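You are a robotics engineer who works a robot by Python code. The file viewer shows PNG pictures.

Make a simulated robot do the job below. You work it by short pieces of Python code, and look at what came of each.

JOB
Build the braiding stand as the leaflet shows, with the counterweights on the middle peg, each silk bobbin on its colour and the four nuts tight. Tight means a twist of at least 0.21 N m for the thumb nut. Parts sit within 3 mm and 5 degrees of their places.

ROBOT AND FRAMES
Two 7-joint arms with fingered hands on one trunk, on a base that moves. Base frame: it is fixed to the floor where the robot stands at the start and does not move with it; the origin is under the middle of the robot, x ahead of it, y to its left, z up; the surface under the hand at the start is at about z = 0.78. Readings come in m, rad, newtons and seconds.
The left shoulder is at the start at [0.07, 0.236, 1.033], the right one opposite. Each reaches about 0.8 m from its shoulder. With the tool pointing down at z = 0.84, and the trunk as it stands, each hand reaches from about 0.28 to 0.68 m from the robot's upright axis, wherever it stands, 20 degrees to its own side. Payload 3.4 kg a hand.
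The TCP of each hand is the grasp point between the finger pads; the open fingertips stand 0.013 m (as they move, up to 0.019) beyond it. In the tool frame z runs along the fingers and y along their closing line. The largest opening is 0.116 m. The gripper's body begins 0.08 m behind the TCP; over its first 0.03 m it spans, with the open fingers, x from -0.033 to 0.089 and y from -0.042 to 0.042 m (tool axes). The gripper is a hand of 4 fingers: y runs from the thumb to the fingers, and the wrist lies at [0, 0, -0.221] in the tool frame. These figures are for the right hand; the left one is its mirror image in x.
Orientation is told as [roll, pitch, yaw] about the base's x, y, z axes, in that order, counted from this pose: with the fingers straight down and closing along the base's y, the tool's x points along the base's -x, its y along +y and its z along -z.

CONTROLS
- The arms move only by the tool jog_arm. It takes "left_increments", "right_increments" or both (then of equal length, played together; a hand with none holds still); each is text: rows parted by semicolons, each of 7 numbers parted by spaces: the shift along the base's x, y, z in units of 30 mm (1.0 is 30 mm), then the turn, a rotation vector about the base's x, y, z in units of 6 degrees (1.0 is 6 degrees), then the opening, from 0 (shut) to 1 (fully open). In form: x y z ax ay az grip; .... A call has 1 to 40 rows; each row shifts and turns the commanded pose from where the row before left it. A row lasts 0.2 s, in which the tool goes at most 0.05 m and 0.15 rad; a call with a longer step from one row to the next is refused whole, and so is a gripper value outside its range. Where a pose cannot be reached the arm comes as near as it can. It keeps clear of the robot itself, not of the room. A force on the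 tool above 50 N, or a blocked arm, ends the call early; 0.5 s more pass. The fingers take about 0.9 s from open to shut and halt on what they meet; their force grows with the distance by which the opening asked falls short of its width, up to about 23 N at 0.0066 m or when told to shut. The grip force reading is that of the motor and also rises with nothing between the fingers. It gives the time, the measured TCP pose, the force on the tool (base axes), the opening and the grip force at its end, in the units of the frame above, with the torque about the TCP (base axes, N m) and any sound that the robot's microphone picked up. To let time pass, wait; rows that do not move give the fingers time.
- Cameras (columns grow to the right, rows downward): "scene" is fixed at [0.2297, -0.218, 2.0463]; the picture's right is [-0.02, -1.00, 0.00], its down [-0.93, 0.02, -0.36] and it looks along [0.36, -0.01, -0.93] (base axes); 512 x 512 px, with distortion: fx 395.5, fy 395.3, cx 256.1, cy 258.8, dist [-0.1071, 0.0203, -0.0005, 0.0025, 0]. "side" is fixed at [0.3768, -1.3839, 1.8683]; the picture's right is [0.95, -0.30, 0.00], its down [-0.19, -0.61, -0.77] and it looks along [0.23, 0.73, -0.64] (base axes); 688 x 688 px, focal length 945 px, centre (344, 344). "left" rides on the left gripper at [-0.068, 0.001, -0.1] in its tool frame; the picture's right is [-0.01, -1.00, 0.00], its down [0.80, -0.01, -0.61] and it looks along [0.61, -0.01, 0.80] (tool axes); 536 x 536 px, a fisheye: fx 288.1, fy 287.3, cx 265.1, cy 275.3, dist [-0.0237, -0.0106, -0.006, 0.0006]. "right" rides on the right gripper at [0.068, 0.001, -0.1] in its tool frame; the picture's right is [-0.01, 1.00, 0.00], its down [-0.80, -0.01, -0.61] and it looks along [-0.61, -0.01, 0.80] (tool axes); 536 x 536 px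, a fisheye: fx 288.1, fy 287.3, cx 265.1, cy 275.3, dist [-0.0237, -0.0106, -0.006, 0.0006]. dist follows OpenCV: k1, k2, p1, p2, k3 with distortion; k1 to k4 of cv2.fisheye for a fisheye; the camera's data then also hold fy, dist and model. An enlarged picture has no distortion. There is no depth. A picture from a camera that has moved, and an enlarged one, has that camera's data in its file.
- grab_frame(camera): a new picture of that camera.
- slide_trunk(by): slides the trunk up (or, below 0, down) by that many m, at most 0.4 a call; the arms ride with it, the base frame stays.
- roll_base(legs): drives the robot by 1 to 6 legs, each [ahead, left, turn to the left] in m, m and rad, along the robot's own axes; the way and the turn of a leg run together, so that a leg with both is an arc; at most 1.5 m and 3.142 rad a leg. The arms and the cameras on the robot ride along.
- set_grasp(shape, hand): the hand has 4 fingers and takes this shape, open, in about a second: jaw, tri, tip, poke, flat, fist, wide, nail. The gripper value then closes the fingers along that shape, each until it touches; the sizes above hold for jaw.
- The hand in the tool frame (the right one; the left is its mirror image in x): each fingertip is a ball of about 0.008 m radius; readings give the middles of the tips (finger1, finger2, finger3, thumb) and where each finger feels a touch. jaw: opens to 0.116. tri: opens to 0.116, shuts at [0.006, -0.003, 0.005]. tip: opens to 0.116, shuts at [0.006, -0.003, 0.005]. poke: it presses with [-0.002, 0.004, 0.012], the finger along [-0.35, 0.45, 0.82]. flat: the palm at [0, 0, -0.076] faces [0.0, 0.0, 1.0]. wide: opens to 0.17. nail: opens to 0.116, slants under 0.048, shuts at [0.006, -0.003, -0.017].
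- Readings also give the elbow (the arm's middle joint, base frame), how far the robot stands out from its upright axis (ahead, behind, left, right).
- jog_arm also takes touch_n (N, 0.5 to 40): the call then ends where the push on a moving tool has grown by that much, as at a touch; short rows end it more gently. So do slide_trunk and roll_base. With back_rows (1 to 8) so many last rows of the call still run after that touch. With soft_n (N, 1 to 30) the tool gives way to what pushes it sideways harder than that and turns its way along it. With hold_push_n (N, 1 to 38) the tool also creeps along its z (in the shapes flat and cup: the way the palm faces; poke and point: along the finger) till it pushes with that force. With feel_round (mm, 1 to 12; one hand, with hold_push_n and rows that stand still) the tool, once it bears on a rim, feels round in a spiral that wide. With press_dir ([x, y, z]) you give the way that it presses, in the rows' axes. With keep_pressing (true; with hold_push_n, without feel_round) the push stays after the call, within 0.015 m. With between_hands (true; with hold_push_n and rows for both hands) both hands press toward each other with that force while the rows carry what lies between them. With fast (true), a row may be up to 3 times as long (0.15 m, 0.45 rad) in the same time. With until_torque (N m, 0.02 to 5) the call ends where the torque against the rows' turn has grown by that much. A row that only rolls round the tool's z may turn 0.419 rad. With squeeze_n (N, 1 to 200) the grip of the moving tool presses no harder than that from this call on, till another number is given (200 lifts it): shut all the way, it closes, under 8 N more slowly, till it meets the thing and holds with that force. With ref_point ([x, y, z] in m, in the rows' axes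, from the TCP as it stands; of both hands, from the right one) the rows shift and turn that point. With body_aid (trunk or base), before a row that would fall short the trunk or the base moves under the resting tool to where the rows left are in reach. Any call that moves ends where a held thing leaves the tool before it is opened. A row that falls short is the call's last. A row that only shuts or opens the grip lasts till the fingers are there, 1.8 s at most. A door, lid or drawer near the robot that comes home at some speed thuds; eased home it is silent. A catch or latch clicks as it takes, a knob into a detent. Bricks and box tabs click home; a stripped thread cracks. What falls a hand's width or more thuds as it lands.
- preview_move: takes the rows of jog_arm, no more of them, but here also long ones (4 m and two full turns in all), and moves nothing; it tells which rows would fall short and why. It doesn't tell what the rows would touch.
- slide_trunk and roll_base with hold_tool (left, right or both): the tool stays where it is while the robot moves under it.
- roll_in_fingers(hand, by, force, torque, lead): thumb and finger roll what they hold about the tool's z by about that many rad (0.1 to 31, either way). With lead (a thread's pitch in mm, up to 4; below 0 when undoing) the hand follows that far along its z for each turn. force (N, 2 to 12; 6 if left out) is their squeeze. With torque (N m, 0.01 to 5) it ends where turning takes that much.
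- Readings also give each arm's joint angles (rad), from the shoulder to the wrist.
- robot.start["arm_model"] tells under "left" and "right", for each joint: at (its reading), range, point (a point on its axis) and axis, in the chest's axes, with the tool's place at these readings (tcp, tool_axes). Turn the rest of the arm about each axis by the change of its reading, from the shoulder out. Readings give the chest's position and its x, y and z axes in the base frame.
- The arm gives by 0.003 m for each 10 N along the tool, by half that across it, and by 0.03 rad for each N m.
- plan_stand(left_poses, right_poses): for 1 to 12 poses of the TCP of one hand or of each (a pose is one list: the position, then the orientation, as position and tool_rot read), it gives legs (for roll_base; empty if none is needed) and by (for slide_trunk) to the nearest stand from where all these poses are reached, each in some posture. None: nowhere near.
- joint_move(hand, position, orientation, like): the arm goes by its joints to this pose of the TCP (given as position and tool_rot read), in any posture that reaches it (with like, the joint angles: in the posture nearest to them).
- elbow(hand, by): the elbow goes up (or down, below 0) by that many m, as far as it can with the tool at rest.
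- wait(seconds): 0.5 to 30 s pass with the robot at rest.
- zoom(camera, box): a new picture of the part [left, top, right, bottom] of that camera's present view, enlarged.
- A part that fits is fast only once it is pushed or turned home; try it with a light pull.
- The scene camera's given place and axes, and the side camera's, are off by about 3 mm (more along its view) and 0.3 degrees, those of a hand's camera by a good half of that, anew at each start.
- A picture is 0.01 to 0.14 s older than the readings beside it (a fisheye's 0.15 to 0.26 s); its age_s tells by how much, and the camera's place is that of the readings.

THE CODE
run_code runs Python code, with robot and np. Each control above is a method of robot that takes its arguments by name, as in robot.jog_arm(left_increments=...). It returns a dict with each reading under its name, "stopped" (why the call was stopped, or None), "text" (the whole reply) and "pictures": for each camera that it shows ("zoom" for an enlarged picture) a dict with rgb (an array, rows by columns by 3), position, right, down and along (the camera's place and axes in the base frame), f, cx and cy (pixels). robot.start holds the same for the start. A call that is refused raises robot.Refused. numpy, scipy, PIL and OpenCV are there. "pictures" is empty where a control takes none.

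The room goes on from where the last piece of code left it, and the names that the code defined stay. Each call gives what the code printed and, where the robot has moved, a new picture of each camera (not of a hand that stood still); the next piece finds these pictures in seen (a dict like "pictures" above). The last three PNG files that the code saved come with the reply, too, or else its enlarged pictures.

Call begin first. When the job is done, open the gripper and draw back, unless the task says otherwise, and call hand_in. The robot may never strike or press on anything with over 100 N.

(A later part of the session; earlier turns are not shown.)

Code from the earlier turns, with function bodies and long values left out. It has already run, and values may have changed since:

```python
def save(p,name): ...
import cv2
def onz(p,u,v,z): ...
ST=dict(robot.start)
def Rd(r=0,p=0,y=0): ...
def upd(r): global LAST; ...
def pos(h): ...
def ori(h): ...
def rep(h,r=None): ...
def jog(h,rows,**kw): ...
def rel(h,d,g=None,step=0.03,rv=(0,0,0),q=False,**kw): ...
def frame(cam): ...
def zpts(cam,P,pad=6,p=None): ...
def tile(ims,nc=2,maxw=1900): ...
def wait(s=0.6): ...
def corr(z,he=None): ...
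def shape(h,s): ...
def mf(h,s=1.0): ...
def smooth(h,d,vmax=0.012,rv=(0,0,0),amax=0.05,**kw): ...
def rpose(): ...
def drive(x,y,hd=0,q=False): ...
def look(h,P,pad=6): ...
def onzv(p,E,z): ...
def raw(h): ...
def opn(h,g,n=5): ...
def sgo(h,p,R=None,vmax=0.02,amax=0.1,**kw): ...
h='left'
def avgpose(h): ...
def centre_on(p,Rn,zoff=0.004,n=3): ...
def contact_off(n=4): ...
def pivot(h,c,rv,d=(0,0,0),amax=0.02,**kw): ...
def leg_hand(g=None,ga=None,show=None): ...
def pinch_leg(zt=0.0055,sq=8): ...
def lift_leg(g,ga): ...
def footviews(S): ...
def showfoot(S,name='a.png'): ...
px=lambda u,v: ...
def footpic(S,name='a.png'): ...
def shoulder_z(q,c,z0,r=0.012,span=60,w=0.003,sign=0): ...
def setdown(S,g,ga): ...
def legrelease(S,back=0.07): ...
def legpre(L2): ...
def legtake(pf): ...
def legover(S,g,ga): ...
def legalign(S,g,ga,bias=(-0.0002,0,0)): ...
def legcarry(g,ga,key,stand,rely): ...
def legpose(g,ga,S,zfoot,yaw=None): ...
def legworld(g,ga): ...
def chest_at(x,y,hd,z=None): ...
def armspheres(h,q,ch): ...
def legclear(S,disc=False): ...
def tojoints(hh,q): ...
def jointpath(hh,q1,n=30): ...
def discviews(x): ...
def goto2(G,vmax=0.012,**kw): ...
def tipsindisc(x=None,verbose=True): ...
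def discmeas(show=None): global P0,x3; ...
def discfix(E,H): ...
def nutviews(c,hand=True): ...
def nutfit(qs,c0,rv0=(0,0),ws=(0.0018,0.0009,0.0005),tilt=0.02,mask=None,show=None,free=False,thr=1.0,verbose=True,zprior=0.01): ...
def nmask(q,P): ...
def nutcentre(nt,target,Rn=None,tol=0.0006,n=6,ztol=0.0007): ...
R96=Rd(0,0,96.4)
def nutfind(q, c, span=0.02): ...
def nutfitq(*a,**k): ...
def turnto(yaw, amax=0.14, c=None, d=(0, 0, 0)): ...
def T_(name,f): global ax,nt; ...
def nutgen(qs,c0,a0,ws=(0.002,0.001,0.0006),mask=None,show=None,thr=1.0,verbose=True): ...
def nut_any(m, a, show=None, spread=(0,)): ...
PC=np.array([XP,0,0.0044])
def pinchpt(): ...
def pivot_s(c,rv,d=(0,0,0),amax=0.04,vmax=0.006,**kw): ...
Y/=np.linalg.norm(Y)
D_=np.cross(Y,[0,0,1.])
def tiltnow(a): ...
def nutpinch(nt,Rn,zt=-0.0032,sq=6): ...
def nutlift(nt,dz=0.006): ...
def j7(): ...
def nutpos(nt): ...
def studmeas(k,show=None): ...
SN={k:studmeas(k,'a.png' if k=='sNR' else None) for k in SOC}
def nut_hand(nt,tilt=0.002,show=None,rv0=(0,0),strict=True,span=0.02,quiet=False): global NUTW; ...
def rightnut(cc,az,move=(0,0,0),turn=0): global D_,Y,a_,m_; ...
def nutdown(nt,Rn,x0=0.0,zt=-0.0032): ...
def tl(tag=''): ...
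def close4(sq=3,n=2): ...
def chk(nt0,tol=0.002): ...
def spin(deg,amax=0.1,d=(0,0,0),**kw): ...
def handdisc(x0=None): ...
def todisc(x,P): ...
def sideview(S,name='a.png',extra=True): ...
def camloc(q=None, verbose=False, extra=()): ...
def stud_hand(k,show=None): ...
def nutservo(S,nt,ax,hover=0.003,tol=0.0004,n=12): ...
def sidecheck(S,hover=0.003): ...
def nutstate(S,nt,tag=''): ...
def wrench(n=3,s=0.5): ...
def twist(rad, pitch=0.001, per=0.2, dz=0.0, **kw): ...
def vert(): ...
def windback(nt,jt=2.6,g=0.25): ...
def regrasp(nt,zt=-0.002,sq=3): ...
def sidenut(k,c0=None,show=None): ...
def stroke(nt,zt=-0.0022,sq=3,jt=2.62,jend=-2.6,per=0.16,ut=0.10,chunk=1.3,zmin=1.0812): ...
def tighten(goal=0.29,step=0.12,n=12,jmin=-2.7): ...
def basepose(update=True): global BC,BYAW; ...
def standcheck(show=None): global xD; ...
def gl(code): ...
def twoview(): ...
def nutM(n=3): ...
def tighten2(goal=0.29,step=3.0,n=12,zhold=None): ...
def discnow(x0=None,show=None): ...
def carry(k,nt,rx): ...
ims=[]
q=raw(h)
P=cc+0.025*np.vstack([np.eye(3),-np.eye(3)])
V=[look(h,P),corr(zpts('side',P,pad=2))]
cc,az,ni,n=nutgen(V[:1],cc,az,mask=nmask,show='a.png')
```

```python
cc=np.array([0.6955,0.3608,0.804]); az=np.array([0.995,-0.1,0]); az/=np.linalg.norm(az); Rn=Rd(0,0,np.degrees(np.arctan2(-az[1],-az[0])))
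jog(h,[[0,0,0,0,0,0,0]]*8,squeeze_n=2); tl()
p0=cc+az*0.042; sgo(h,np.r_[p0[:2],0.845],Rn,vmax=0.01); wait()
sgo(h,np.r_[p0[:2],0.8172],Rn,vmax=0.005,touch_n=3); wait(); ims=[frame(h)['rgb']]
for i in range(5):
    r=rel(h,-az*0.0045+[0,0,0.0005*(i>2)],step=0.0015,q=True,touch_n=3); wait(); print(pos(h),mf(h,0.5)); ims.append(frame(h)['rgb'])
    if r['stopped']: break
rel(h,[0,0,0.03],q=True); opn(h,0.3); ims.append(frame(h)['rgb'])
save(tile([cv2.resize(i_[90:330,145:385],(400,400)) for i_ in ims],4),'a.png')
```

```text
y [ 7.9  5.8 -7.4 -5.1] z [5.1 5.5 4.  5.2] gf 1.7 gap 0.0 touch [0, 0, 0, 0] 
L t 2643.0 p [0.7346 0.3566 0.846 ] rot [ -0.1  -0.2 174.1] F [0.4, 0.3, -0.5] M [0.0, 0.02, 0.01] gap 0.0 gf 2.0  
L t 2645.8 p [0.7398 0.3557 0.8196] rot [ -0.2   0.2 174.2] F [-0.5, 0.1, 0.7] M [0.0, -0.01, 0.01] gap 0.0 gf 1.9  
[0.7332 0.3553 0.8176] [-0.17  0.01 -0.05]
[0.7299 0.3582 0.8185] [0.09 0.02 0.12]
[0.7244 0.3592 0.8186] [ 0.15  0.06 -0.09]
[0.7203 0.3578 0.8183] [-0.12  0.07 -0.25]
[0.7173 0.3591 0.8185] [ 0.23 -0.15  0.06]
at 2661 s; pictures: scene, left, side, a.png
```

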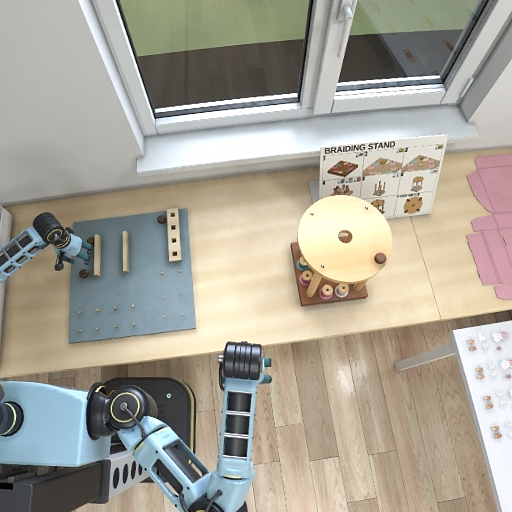

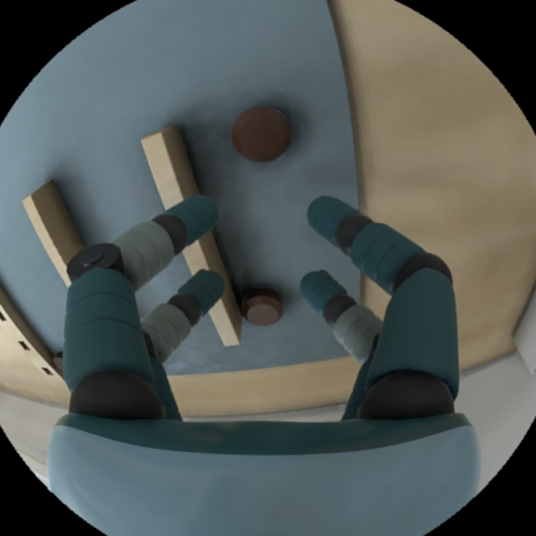

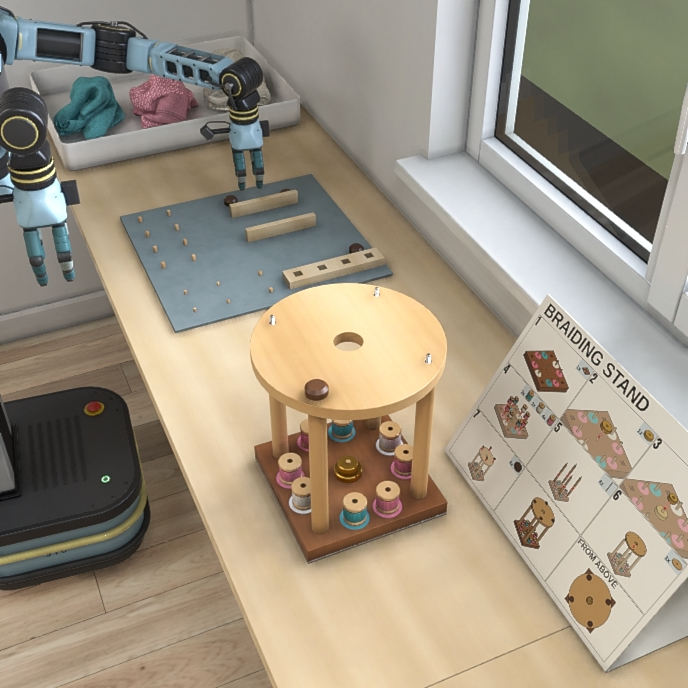

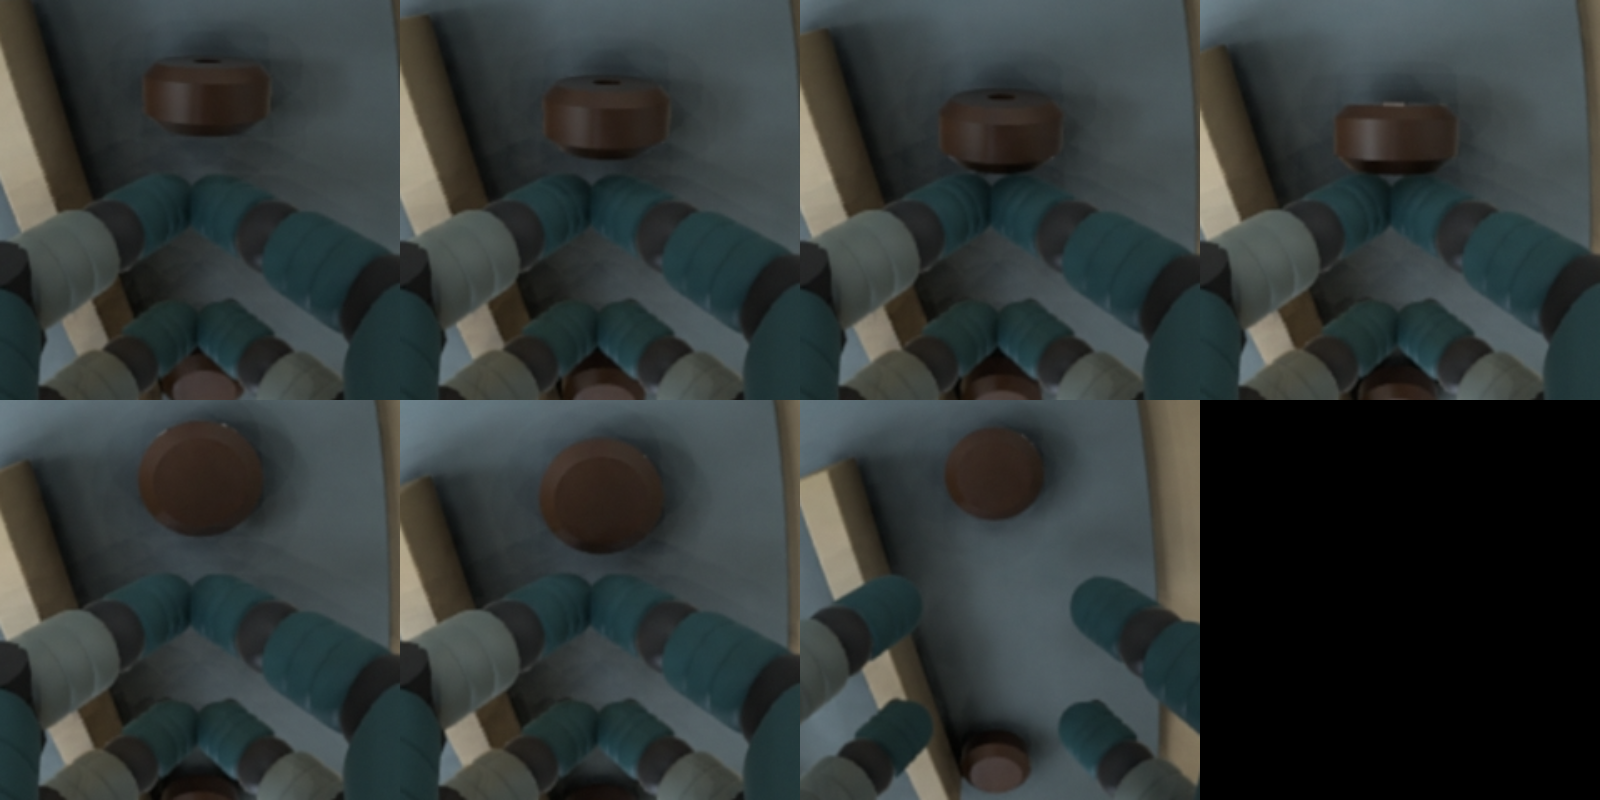

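```python
q=raw(h); c=onzv(q,np.array([[262.,134.]]),np.array([0.805]))[0]; print(c)
sgo(h,c+[0,0,0.035],R96,vmax=0.01); opn(h,0.27); wait()
nt=ori(h).T@(c-pos(h)); nt,ax=nut_hand(nt); print(nutpos(nt))
nt=nutdown(nt,R96); print(pos(h),mf(h)); assert np.linalg.norm(nt[:2])<0.0015
opn(h,0.17)
for i in range(4):
    jog(h,[[0,0,0,0,0,0,0]]*4,squeeze_n=1); tl('1 N')
wait(); nt,ax=nut_hand(nt,tilt=0.1)
smooth(h,[0,0,0.004],vmax=0.002); nt,ax=chk(nt); tl('lifted')
for by in(0.03,-0.03,0.03,-0.03):
    r=upd(robot.slide_trunk(by=by,hold_tool='left')); print(by,pos(h),r['stopped']); tl('   '); wait(); nt,ax=nut_hand(nt,tilt=0.1,strict=False)
    if r['stopped']: break
twoview()
```

```text
[0.6728 0.3634 0.805 ]
L t 2664.5 p [0.6719 0.3598 0.8384] rot [ 0.2 -0.1 96.5] F [-0.3, 0.1, 0.6] M [-0.04, 0.01, 0.02] gap 0.0343 gf 0.0  
   nut in hand [-2.92 -2.21 33.8 ] lean [ 0.3 -0.3] 137 / 139 mad 0.19
[0.6735 0.363  0.8043]
   nut in hand [-2.91 -2.2  33.85] lean [ 0.3 -0.3] 137 / 139 mad 0.2
   nut in hand [-0.72 -0.96 10.68] lean [ 0.2 -0.3] 136 / 139 mad 0.21
   nut in hand [-0.69 -0.04 10.18] lean [ 0.3 -0.3] 135 / 139 mad 0.2
   nut in hand [-0.63 -0.01 10.23] lean [ 0.2 -0.3] 135 / 139 mad 0.2
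   nut in hand [ 0.9   0.81 -1.21] lean [ 0.3 -0.3] 137 / 139 mad 0.17
   nut in hand [ 0.    0.6  -0.87] lean [ 0.3 -0.2] 137 / 139 mad 0.21
   nut in hand [ 0.09  0.63 -0.78] lean [ 0.3 -0.2] 137 / 139 mad 0.17
   nut in hand [-0.72  0.38 -1.31] lean [ 0.3 -0.2] 137 / 139 mad 0.17
   nut in hand [ 0.6  -0.54 -1.92] lean [ 0.3 -0.3] 136 / 139 mad 0.19
   nut in hand [-0.02 -0.12 -2.31] lean [ 0.3 -0.3] 138 / 139 mad 0.17
   nut in hand [-0.49 -0.27 -2.95] lean [ 0.4 -0.1] 137 / 139 mad 0.2
[0.6734 0.3622 0.8017] [0.31 0.76 2.37]
1 N y [  9.8   9.7 -12.4 -11.6] z [4.3 3.6 4.  5.2] gf 1.2 gap 0.0065 touch [1, 1, 1, 1] 
1 N y [  9.8   9.7 -12.4 -11.5] z [4.3 3.6 4.  4.8] gf 0.7 gap 0.0072 touch [1, 1, 1, 1] 
1 N y [  9.8   9.7 -12.4 -11.2] z [4.3 3.6 4.  4.8] gf 1.1 gap 0.0072 touch [1, 1, 1, 1] 
1 N y [  9.8   9.7 -12.4 -11.2] z [4.3 3.6 4.  4.8] gf 1.8 gap 0.0072 touch [1, 1, 1, 1] 
   nut in hand [ 0.33 -1.02 -2.64] lean [0.7 0.3] 97 / 108 mad 0.18
L t 2688.2 p [0.6747 0.3632 0.8046] rot [ 0.2 -0.2 96.5] F [1.0, -0.1, -0.6] M [-0.02, 0.01, -0.05] gap 0.0066 gf 0.5  
   nut in hand [ 0.29 -0.87 -2.79] lean [0.5 0.4] 94 / 106 mad 0.21
lifted y [  9.8   9.7 -12.4 -11.2] z [4.3 3.6 4.  4.8] gf 0.9 gap 0.0066 touch [1, 1, 1, 1] 
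0.03 [0.6747 0.3627 0.8043] None
    y [  9.8   9.7 -12.4 -11.2] z [4.3 3.6 4.  4.8] gf 0.5 gap 0.0065 touch [1, 1, 1, 1] 
   nut in hand [ 0.34 -0.85 -2.67] lean [0.4 0.4] 96 / 105 mad 0.21
-0.03 [0.6743 0.3629 0.8045] None
    y [  9.8   9.7 -12.4 -11.2] z [4.3 3.6 4.  4.8] gf 0.7 gap 0.0065 touch [1, 1, 1, 1] 
   nut in hand [ 0.38 -0.83 -2.59] lean [0.4 0.4] 97 / 107 mad 0.21
0.03 [0.6749 0.3635 0.8055] None
    y [  9.8   9.7 -12.4 -11.2] z [4.3 3.6 4.  4.8] gf 1.3 gap 0.0065 touch [1, 1, 1, 1] 
   nut in hand [ 0.32 -0.86 -2.75] lean [0.4 0.4] 96 / 107 mad 0.23
-0.03 [0.6744 0.3622 0.8056] None
    y [  9.8   9.7 -12.4 -11.2] z [4.3 3.6 4.  4.8] gf 1.2 gap 0.0065 touch [1, 1, 1, 1] 
   nut in hand [ 0.32 -0.86 -2.75] lean [0.4 0.4] 95 / 105 mad 0.22
at 2696 s; pictures: scene, left, side, a.png
```

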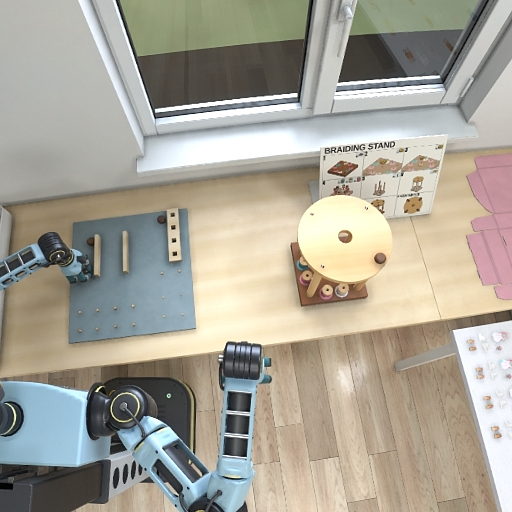

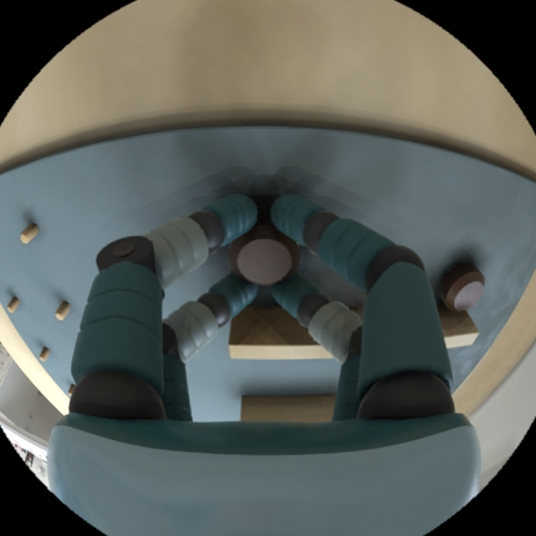

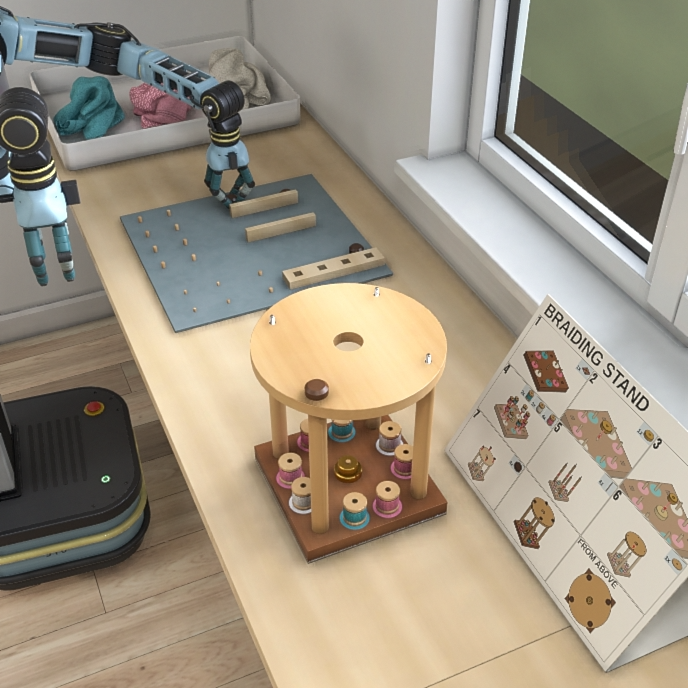

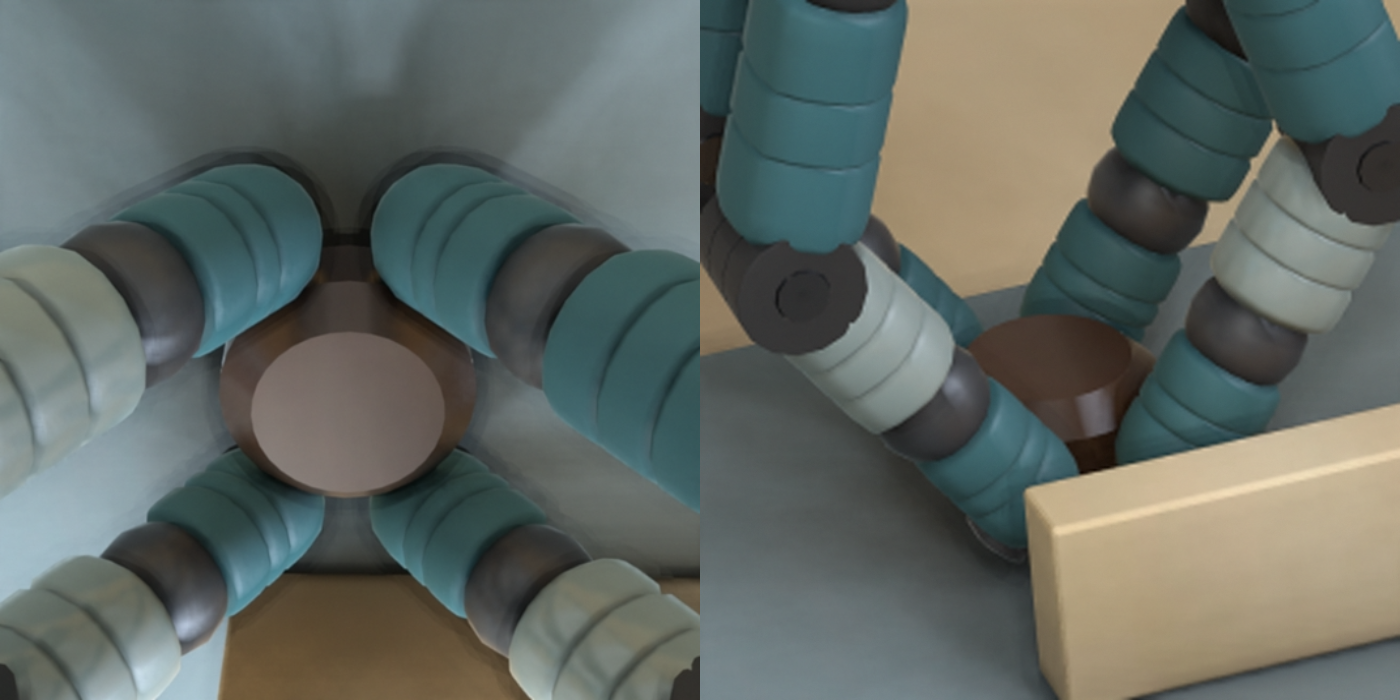

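```python
for i in range(4):
    for by in(0.005,-0.005):
        r=upd(robot.slide_trunk(by=by,touch_n=6)); assert not r['stopped'],r['stopped']
    nt,ax=chk(nt)
tl()
smooth(h,[0,0,0.012],vmax=0.004); nt,ax=chk(nt)
smooth(h,[0,0,0.024],vmax=0.004); nt,ax=chk(nt); tl('lifted')
hr=pos(h)[:2]-rpose()[:2]; print(hr)
drive(0.19,-0.15-hr[1]); nt,ax=chk(nt); rep(h); tl()
```

```text
nut in hand [ 0.37 -0.85 -2.67] lean [0.4 0.4] 97 / 107 mad 0.19
   nut in hand [ 0.37 -0.83 -2.64] lean [0.4 0.4] 96 / 106 mad 0.2
   nut in hand [ 0.4  -0.83 -2.57] lean [0.4 0.4] 96 / 105 mad 0.23
   nut in hand [ 0.38 -0.84 -2.64] lean [0.5 0.4] 94 / 106 mad 0.21
 y [  9.8   9.7 -12.4 -11.2] z [4.3 3.6 4.  4.8] gf 1.3 gap 0.0065 touch [1, 1, 1, 1] 
L t 2706.4 p [0.6759 0.3633 0.8184] rot [ 0.2 -0.2 96.5] F [-0.8, -0.2, 0.1] M [0.0, 0.05, 0.02] gap 0.0065 gf 0.4  
   nut in hand [ 0.4  -0.85 -2.66] lean [0.6 0.4] 99 / 105 mad 0.18
L t 2709.0 p [0.6741 0.3651 0.8416] rot [ 0.2 -0.2 96.5] F [0.5, -0.2, 0.0] M [-0.01, -0.04, -0.03] gap 0.0065 gf 1.1  
   nut in hand [ 0.47 -0.82 -2.48] lean [0.5 0.4] 98 / 108 mad 0.19
lifted y [  9.8   9.7 -12.4 -11.2] z [4.3 3.6 4.  4.8] gf 1.6 gap 0.0065 touch [1, 1, 1, 1] 
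[0.5161 0.0755]
robot [ 0.1978 -0.2257  0.003 ] 
   nut in hand [ 0.44 -0.84 -2.55] lean [0.6 0.4] 100 / 108 mad 0.21
L t 2713.6 p [ 0.7087 -0.1492  0.8415] rot [ 0.1 -0.2 96.6] F [-0.2, -0.4, 0.1] M [-0.01, -0.02, -0.01] gap 0.0065 gf 1.0  
 y [  9.8   9.7 -12.4 -11.2] z [4.3 3.6 4.  4.8] gf 1.0 gap 0.0065 touch [1, 1, 1, 1]
at 2714 s; pictures: scene, right, left, side, 5008_zoom.png, 5012_zoom.png, 5016_zoom.png
```

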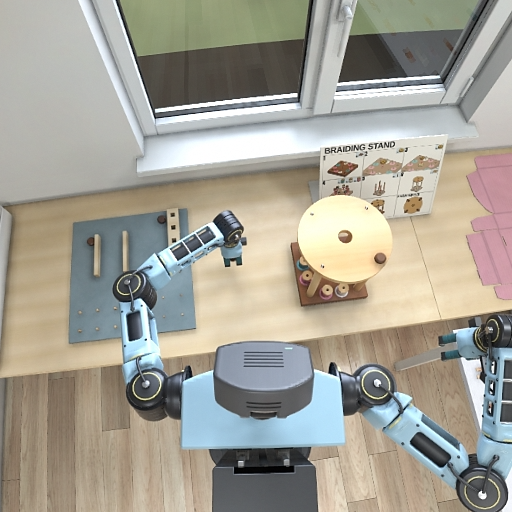

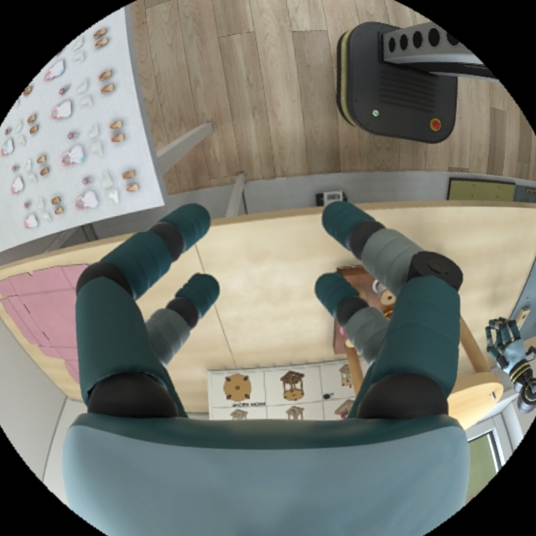

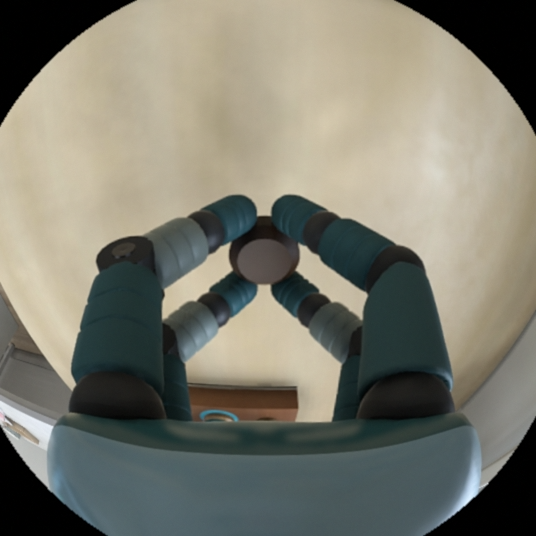

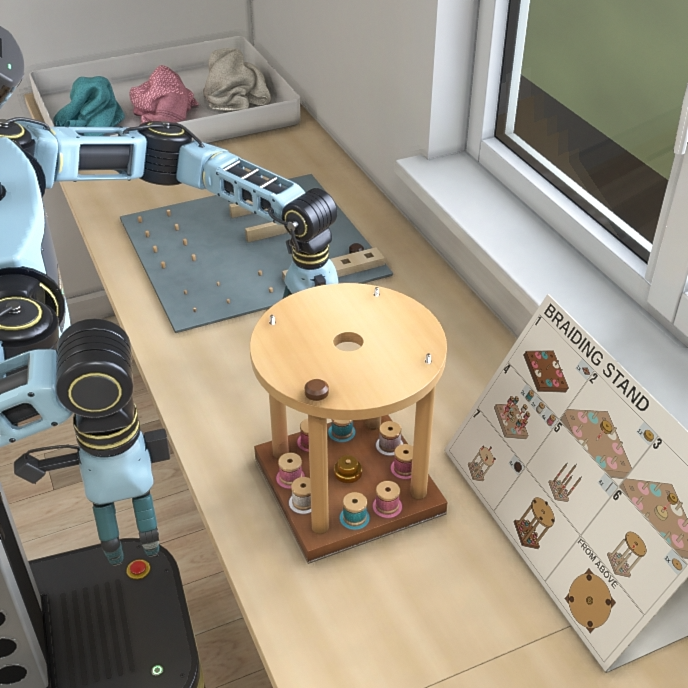

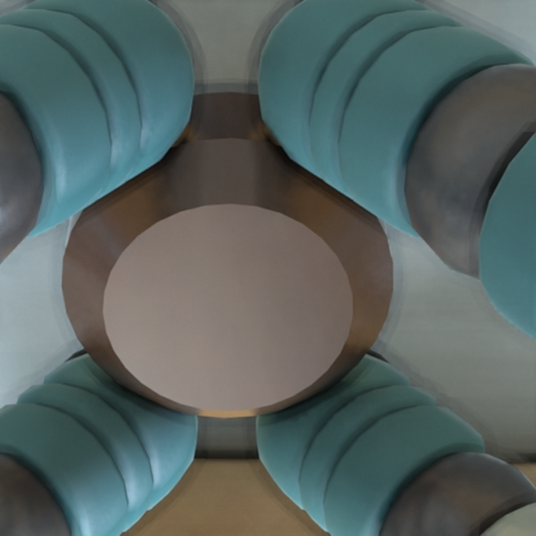

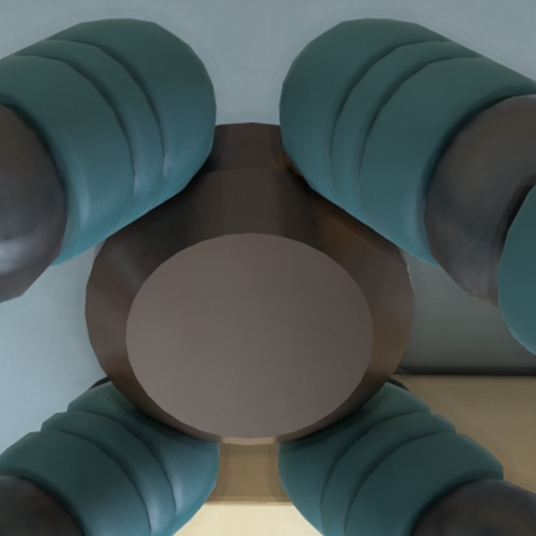

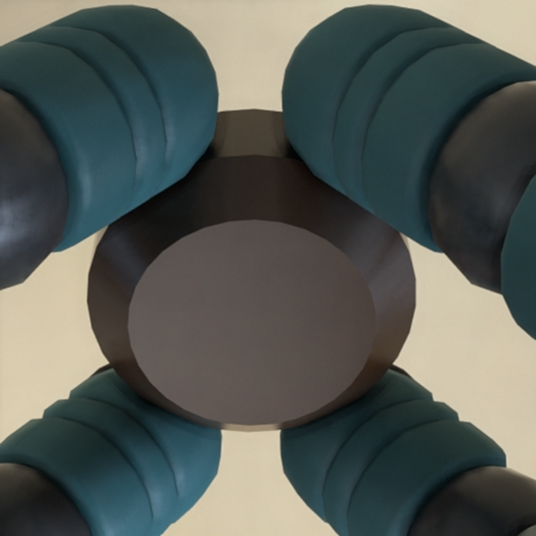

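```python
def raise_to(k,nt):
    r=spin(np.degrees(2.4-j7()),amax=0.1); assert not r['stopped']; nt,ax=chk(nt); print('j7',j7())
    tgt=SN[k][:2]+(ori(h)[:2,0])*0.018; rx=float(np.clip(tgt[0]-0.53,0.0,0.2))
    zc=ST['chest position'][2]
    sgo(h,np.r_[rpose()[0]+tgt[0]-rx,rpose()[1]+0.075,1.128-(1.415-zc)],ori(h),vmax=0.006); nt,ax=chk(nt)
    r=upd(robot.slide_trunk(by=float(min(1.128-pos(h)[2],ST['trunk travel left (down, up)'][1]-0.003)),touch_n=6)); rep(h); assert not r['stopped']; nt,ax=chk(nt); tl()
    assert pos(h)[2]>1.115
    return nt,ax,tgt
nt,ax,tgt=raise_to('sFL',nt)
hr=pos(h)[:2]-rpose()[:2]; drive(tgt[0]-hr[0],tgt[1]-hr[1]); nt,ax=chk(nt); rep(h); tl()
```

```text
nut in hand [ 0.43 -0.84 -2.57] lean [0.5 0.5] 97 / 104 mad 0.24
j7 2.381
L t 2721.0 p [ 0.7586 -0.1504  0.8712] rot [  0.1  -0.2 171.5] F [-0.6, 0.1, 0.1] M [0.01, -0.01, 0.03] gap 0.0065 gf 1.0  
   nut in hand [ 0.45 -0.84 -2.54] lean [0.5 0.4] 95 / 103 mad 0.26
L t 2738.1 p [ 0.7577 -0.1507  1.1266] rot [  0.1  -0.1 171.4] F [0.4, -0.3, -0.6] M [-0.01, 0.03, -0.02] gap 0.0065 gf 0.9  
   nut in hand [ 0.44 -0.83 -2.56] lean [0.5 0.5] 94 / 103 mad 0.22
 y [  9.8   9.7 -12.4 -11.2] z [4.3 3.6 4.  4.8] gf 1.4 gap 0.0065 touch [1, 1, 1, 1] 
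robot [ 0.1957 -0.4584 -0.006 ] 
   nut in hand [ 0.44 -0.85 -2.61] lean [0.5 0.4] 97 / 104 mad 0.23
L t 2741.8 p [ 0.7602 -0.3862  1.1282] rot [  0.    0.  171.5] F [0.3, 0.0, 0.1] M [0.0, 0.0, -0.02] gap 0.0065 gf 1.1  
 y [  9.8   9.7 -12.4 -11.2] z [4.3 3.6 4.  4.8] gf 1.1 gap 0.0065 touch [1, 1, 1, 1]
at 2742 s; pictures: scene, right, left, side, 5026_zoom.png, 5030_zoom.png, 5034_zoom.png
```

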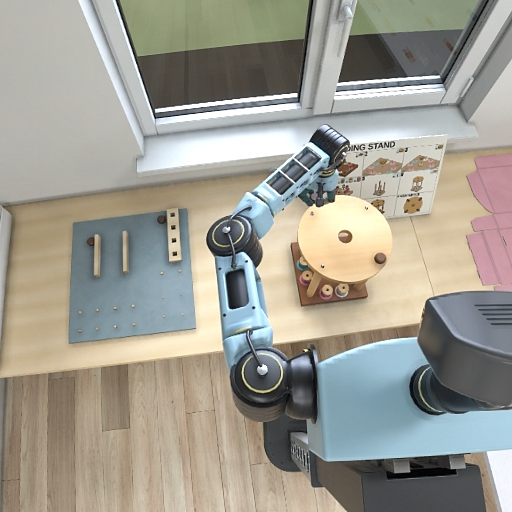

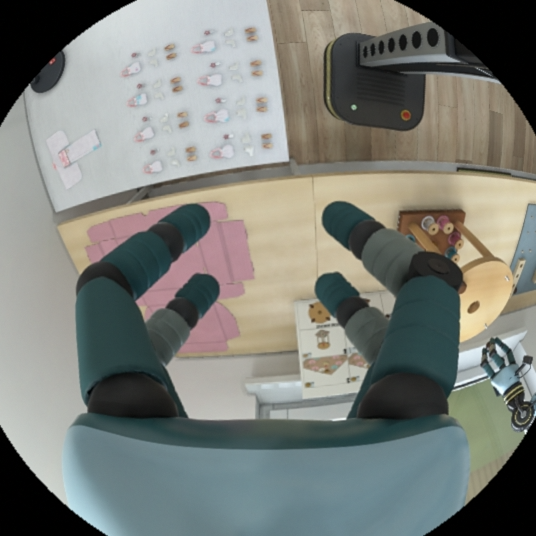

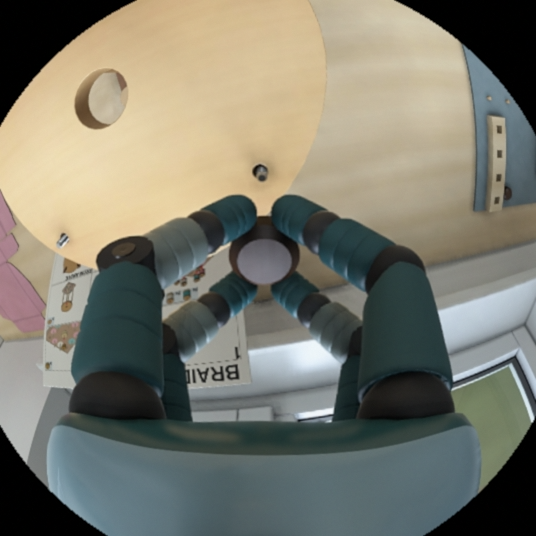

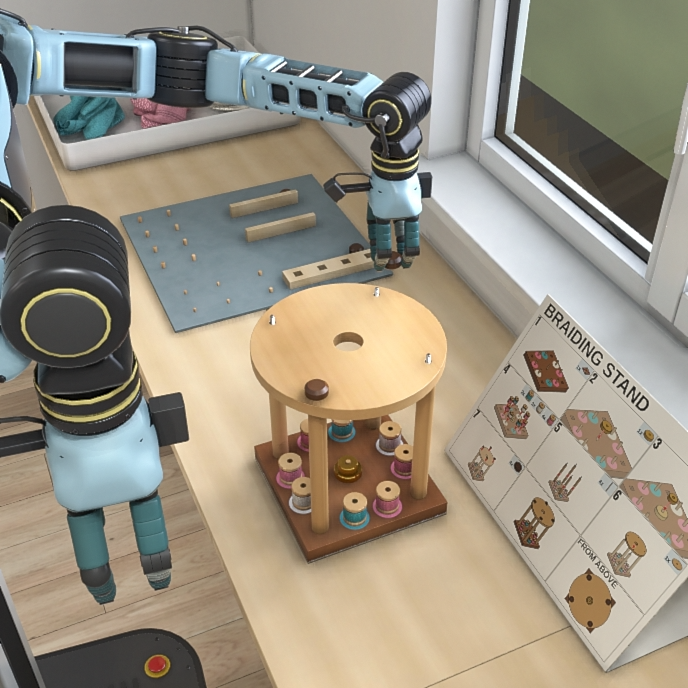

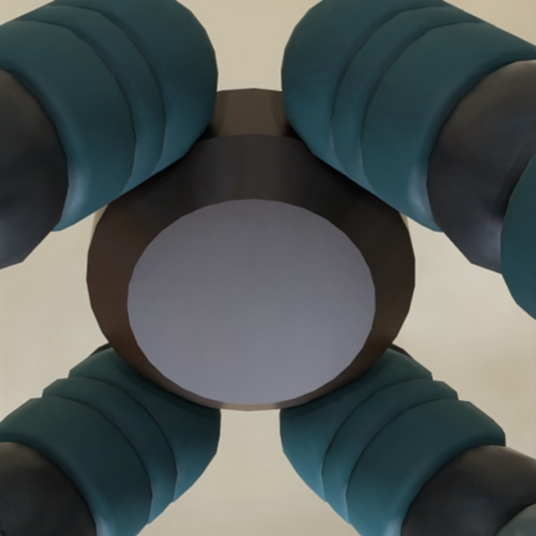

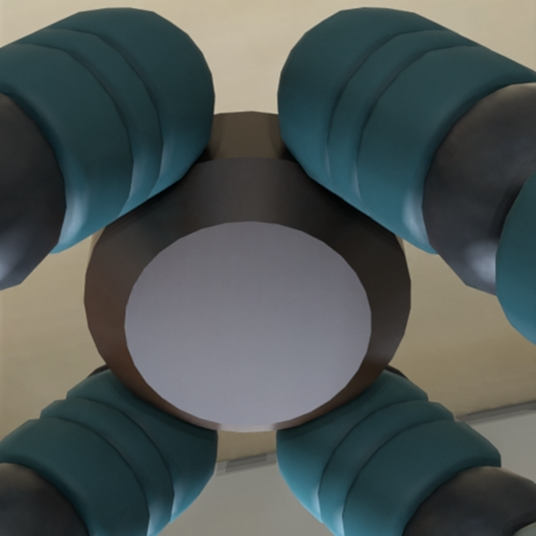

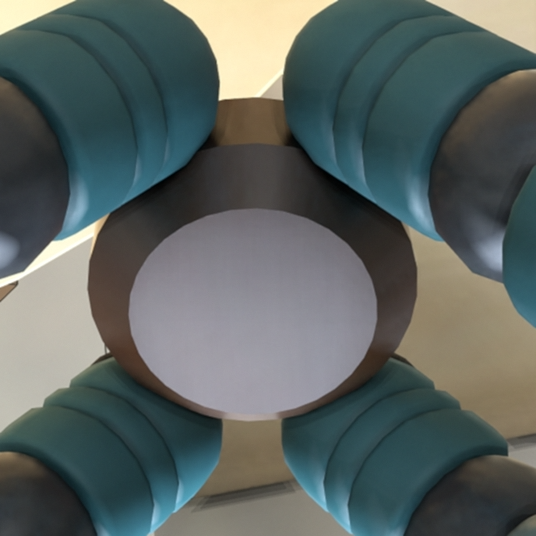

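```python
K='sFL'
smooth(h,[0,0,1.111-pos(h)[2]],vmax=0.004); nt,ax=chk(nt)
SH=stud_hand(K,show='b.png'); print(SH)
ok=nutservo(SH,nt,ax,hover=0.003); print(ok); nt,ax,b=nutstate(SH,nt)
d,q=sidecheck(SN[K])
```

```text
L t 2743.7 p [ 0.7599 -0.3847  1.1103] rot [  0.    0.  171.4] F [0.3, 0.2, -0.8] M [-0.01, 0.0, 0.0] gap 0.0065 gf 1.0  
   nut in hand [ 0.43 -0.85 -2.62] lean [0.6 0.4] 97 / 104 mad 0.21
   camloc [ 1.15 -0.64  0.96] [0.12 0.05 0.  ] 92 mad 0.51
   stud by hand cam minus fixed cams [0.15 0.19 0.  ] r 1.97 40
[ 0.7422 -0.3826  1.077 ]
   err [-18.67   2.4  -17.07] tilt [0.5 0.5] cam-arm [ 1.2 -0.6  0.9]
   err [ -0.1   -0.49 -10.1 ] tilt [0.5 0.5] cam-arm [-0.3 -1.5 -0.8]
   err [ 0.19  1.29 -0.3 ] tilt [0.6 0.5] cam-arm [ 0.4 -0.8  0.6]
   err [ 0.31 -0.06  0.39] tilt [ 0.1 -0. ] cam-arm [-0.1 -0.6 -0.2]
True
    bottom - stud top [-0.33  0.05  2.61] in hand [ 0.43 -0.83 -2.6 ] lean [-0.1  0. ]
   side cam: nut off stud across -0.23, up the picture -0.61 51 55
at 2750 s; pictures: scene, left, side, b.png, a.png
```

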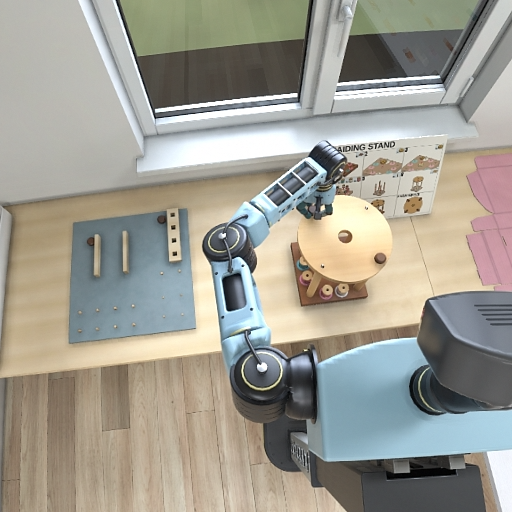

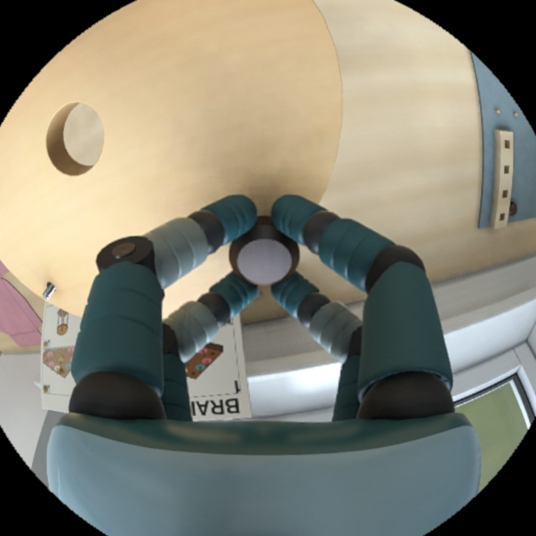

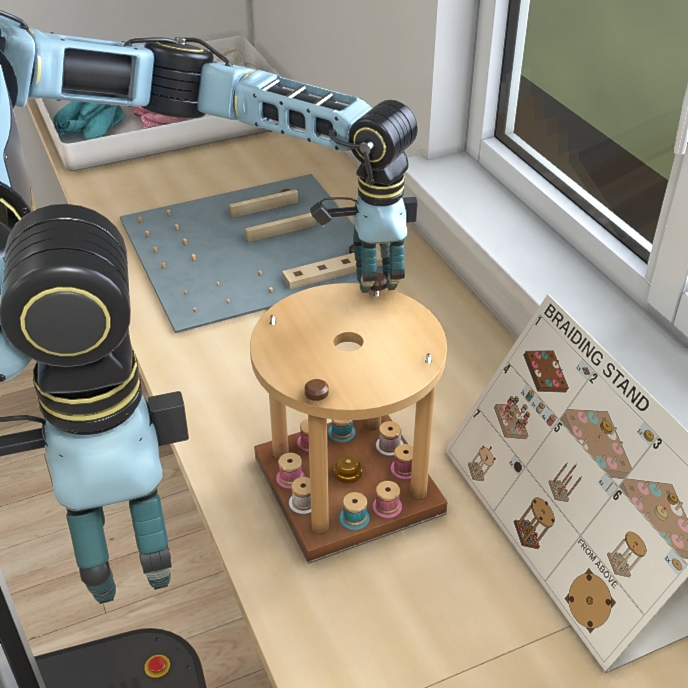

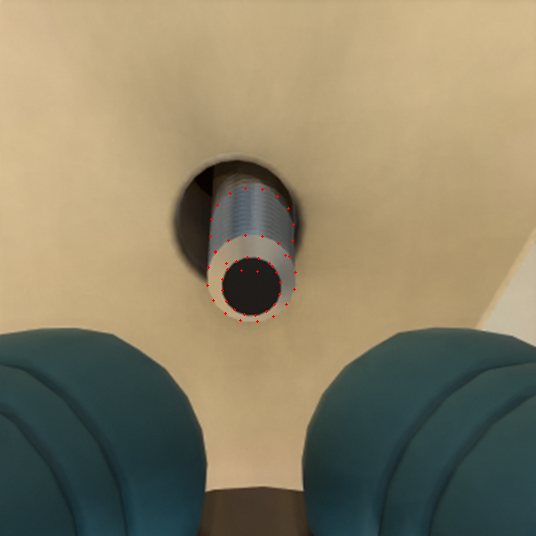

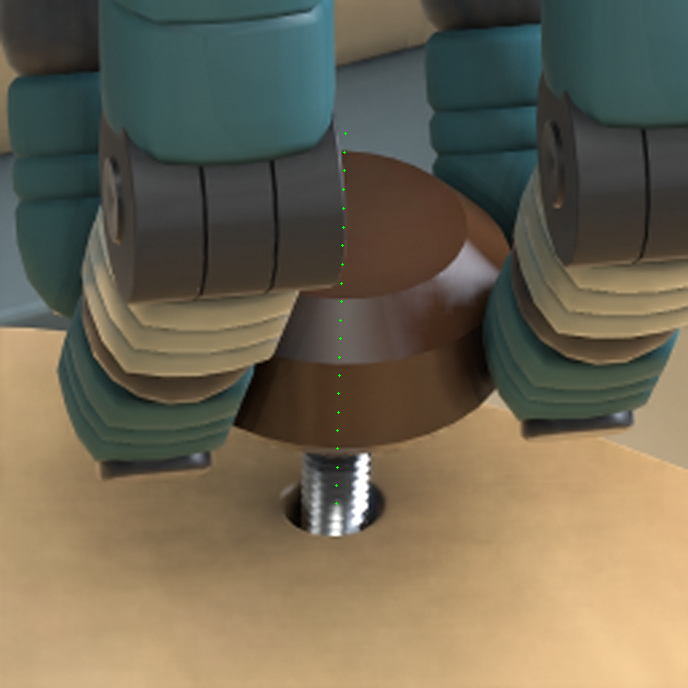

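```python
def lower_on(SH,nt,n=18):
    z_in=nt[2]
    for i in range(n):
        nt,ax,b=nutstate(SH,nt,str(i)); F=mf(h,0.6); print('      F',F)
        if F[2]>1.0 or nt[2]<z_in-0.0008 or b[2]<-0.0085: break
        d=np.r_[-b[:2]*0.5*(np.linalg.norm(b[:2])>0.0005),-0.0009]
        if b[2]<-0.003 : d[:2]=(F[:2]/np.linalg.norm(F[:2])*0.0004 if np.linalg.norm(F[:2])>0.9 else 0)
        rel(h,d,q=True); wait()
    return nt,ax,b
nt,ax,b=lower_on(SH,nt); tl(); q=sideview(SN[K])
```

```text
0 bottom - stud top [-0.33  0.08  2.62] in hand [ 0.42 -0.83 -2.61] lean [-0.1  0. ]
      F [ 0.04 -0.16 -0.25]
   1 bottom - stud top [ 0.42 -0.44  1.45] in hand [ 0.45 -0.82 -2.56] lean [-0.1  0.1]
      F [-0.12 -0.26 -0.16]
   2 bottom - stud top [ 0.51 -0.63  0.79] in hand [ 0.48 -0.81 -2.49] lean [-0.1  0.1]
      F [-0.07 -0.27 -0.43]
   3 bottom - stud top [ 0.74  0.4  -0.74] in hand [ 0.45 -0.83 -2.58] lean [-0.2  0. ]
      F [-0.24  0.09 -0.12]
   4 bottom - stud top [ 0.35  1.   -1.89] in hand [ 0.44 -0.83 -2.59] lean [-0.2 -0.1]
      F [ 0.22 -0.19 -0.36]
   5 bottom - stud top [-0.14  0.11 -2.14] in hand [ 0.46 -0.81 -2.52] lean [-0.1 -0.1]
      F [-0.28  0.15 -0.12]
   6 bottom - stud top [ 0.17 -0.22 -3.64] in hand [ 0.47 -0.82 -2.52] lean [-0.   0.1]
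      F [ 0.01  0.04 -0.05]
   7 bottom - stud top [-0.4  -0.35 -4.82] in hand [ 0.49 -0.8  -2.44] lean [-0.1  0.1]
      F [-0.04  0.33  0.  ]
   8 bottom - stud top [-0.92 -0.53 -5.78] in hand [ 0.48 -0.81 -2.47] lean [0. 0.]
      F [-0.12  0.02  0.14]
   9 bottom - stud top [-0.56 -0.64 -6.84] in hand [ 0.43 -0.8  -2.27] lean [0.  0.2]
      F [-0.16  0.22 -0.83]
   10 bottom - stud top [-0.26  0.1  -6.95] in hand [ 0.47 -0.77 -2.52] lean [0.1 0. ]
      F [-0.07  0.28  0.55]
   11 bottom - stud top [-1.03  0.03 -6.75] in hand [ 0.45 -0.8  -3.55] lean [0.2 0. ]
      F [-0.22 -0.3   2.36]
 y [  9.8   9.7 -12.4 -11.2] z [4.3 3.6 4.  4.8] gf 1.2 gap 0.0066 touch [1, 1, 1, 1]
at 2770 s; pictures: scene, left, side, a.png
```

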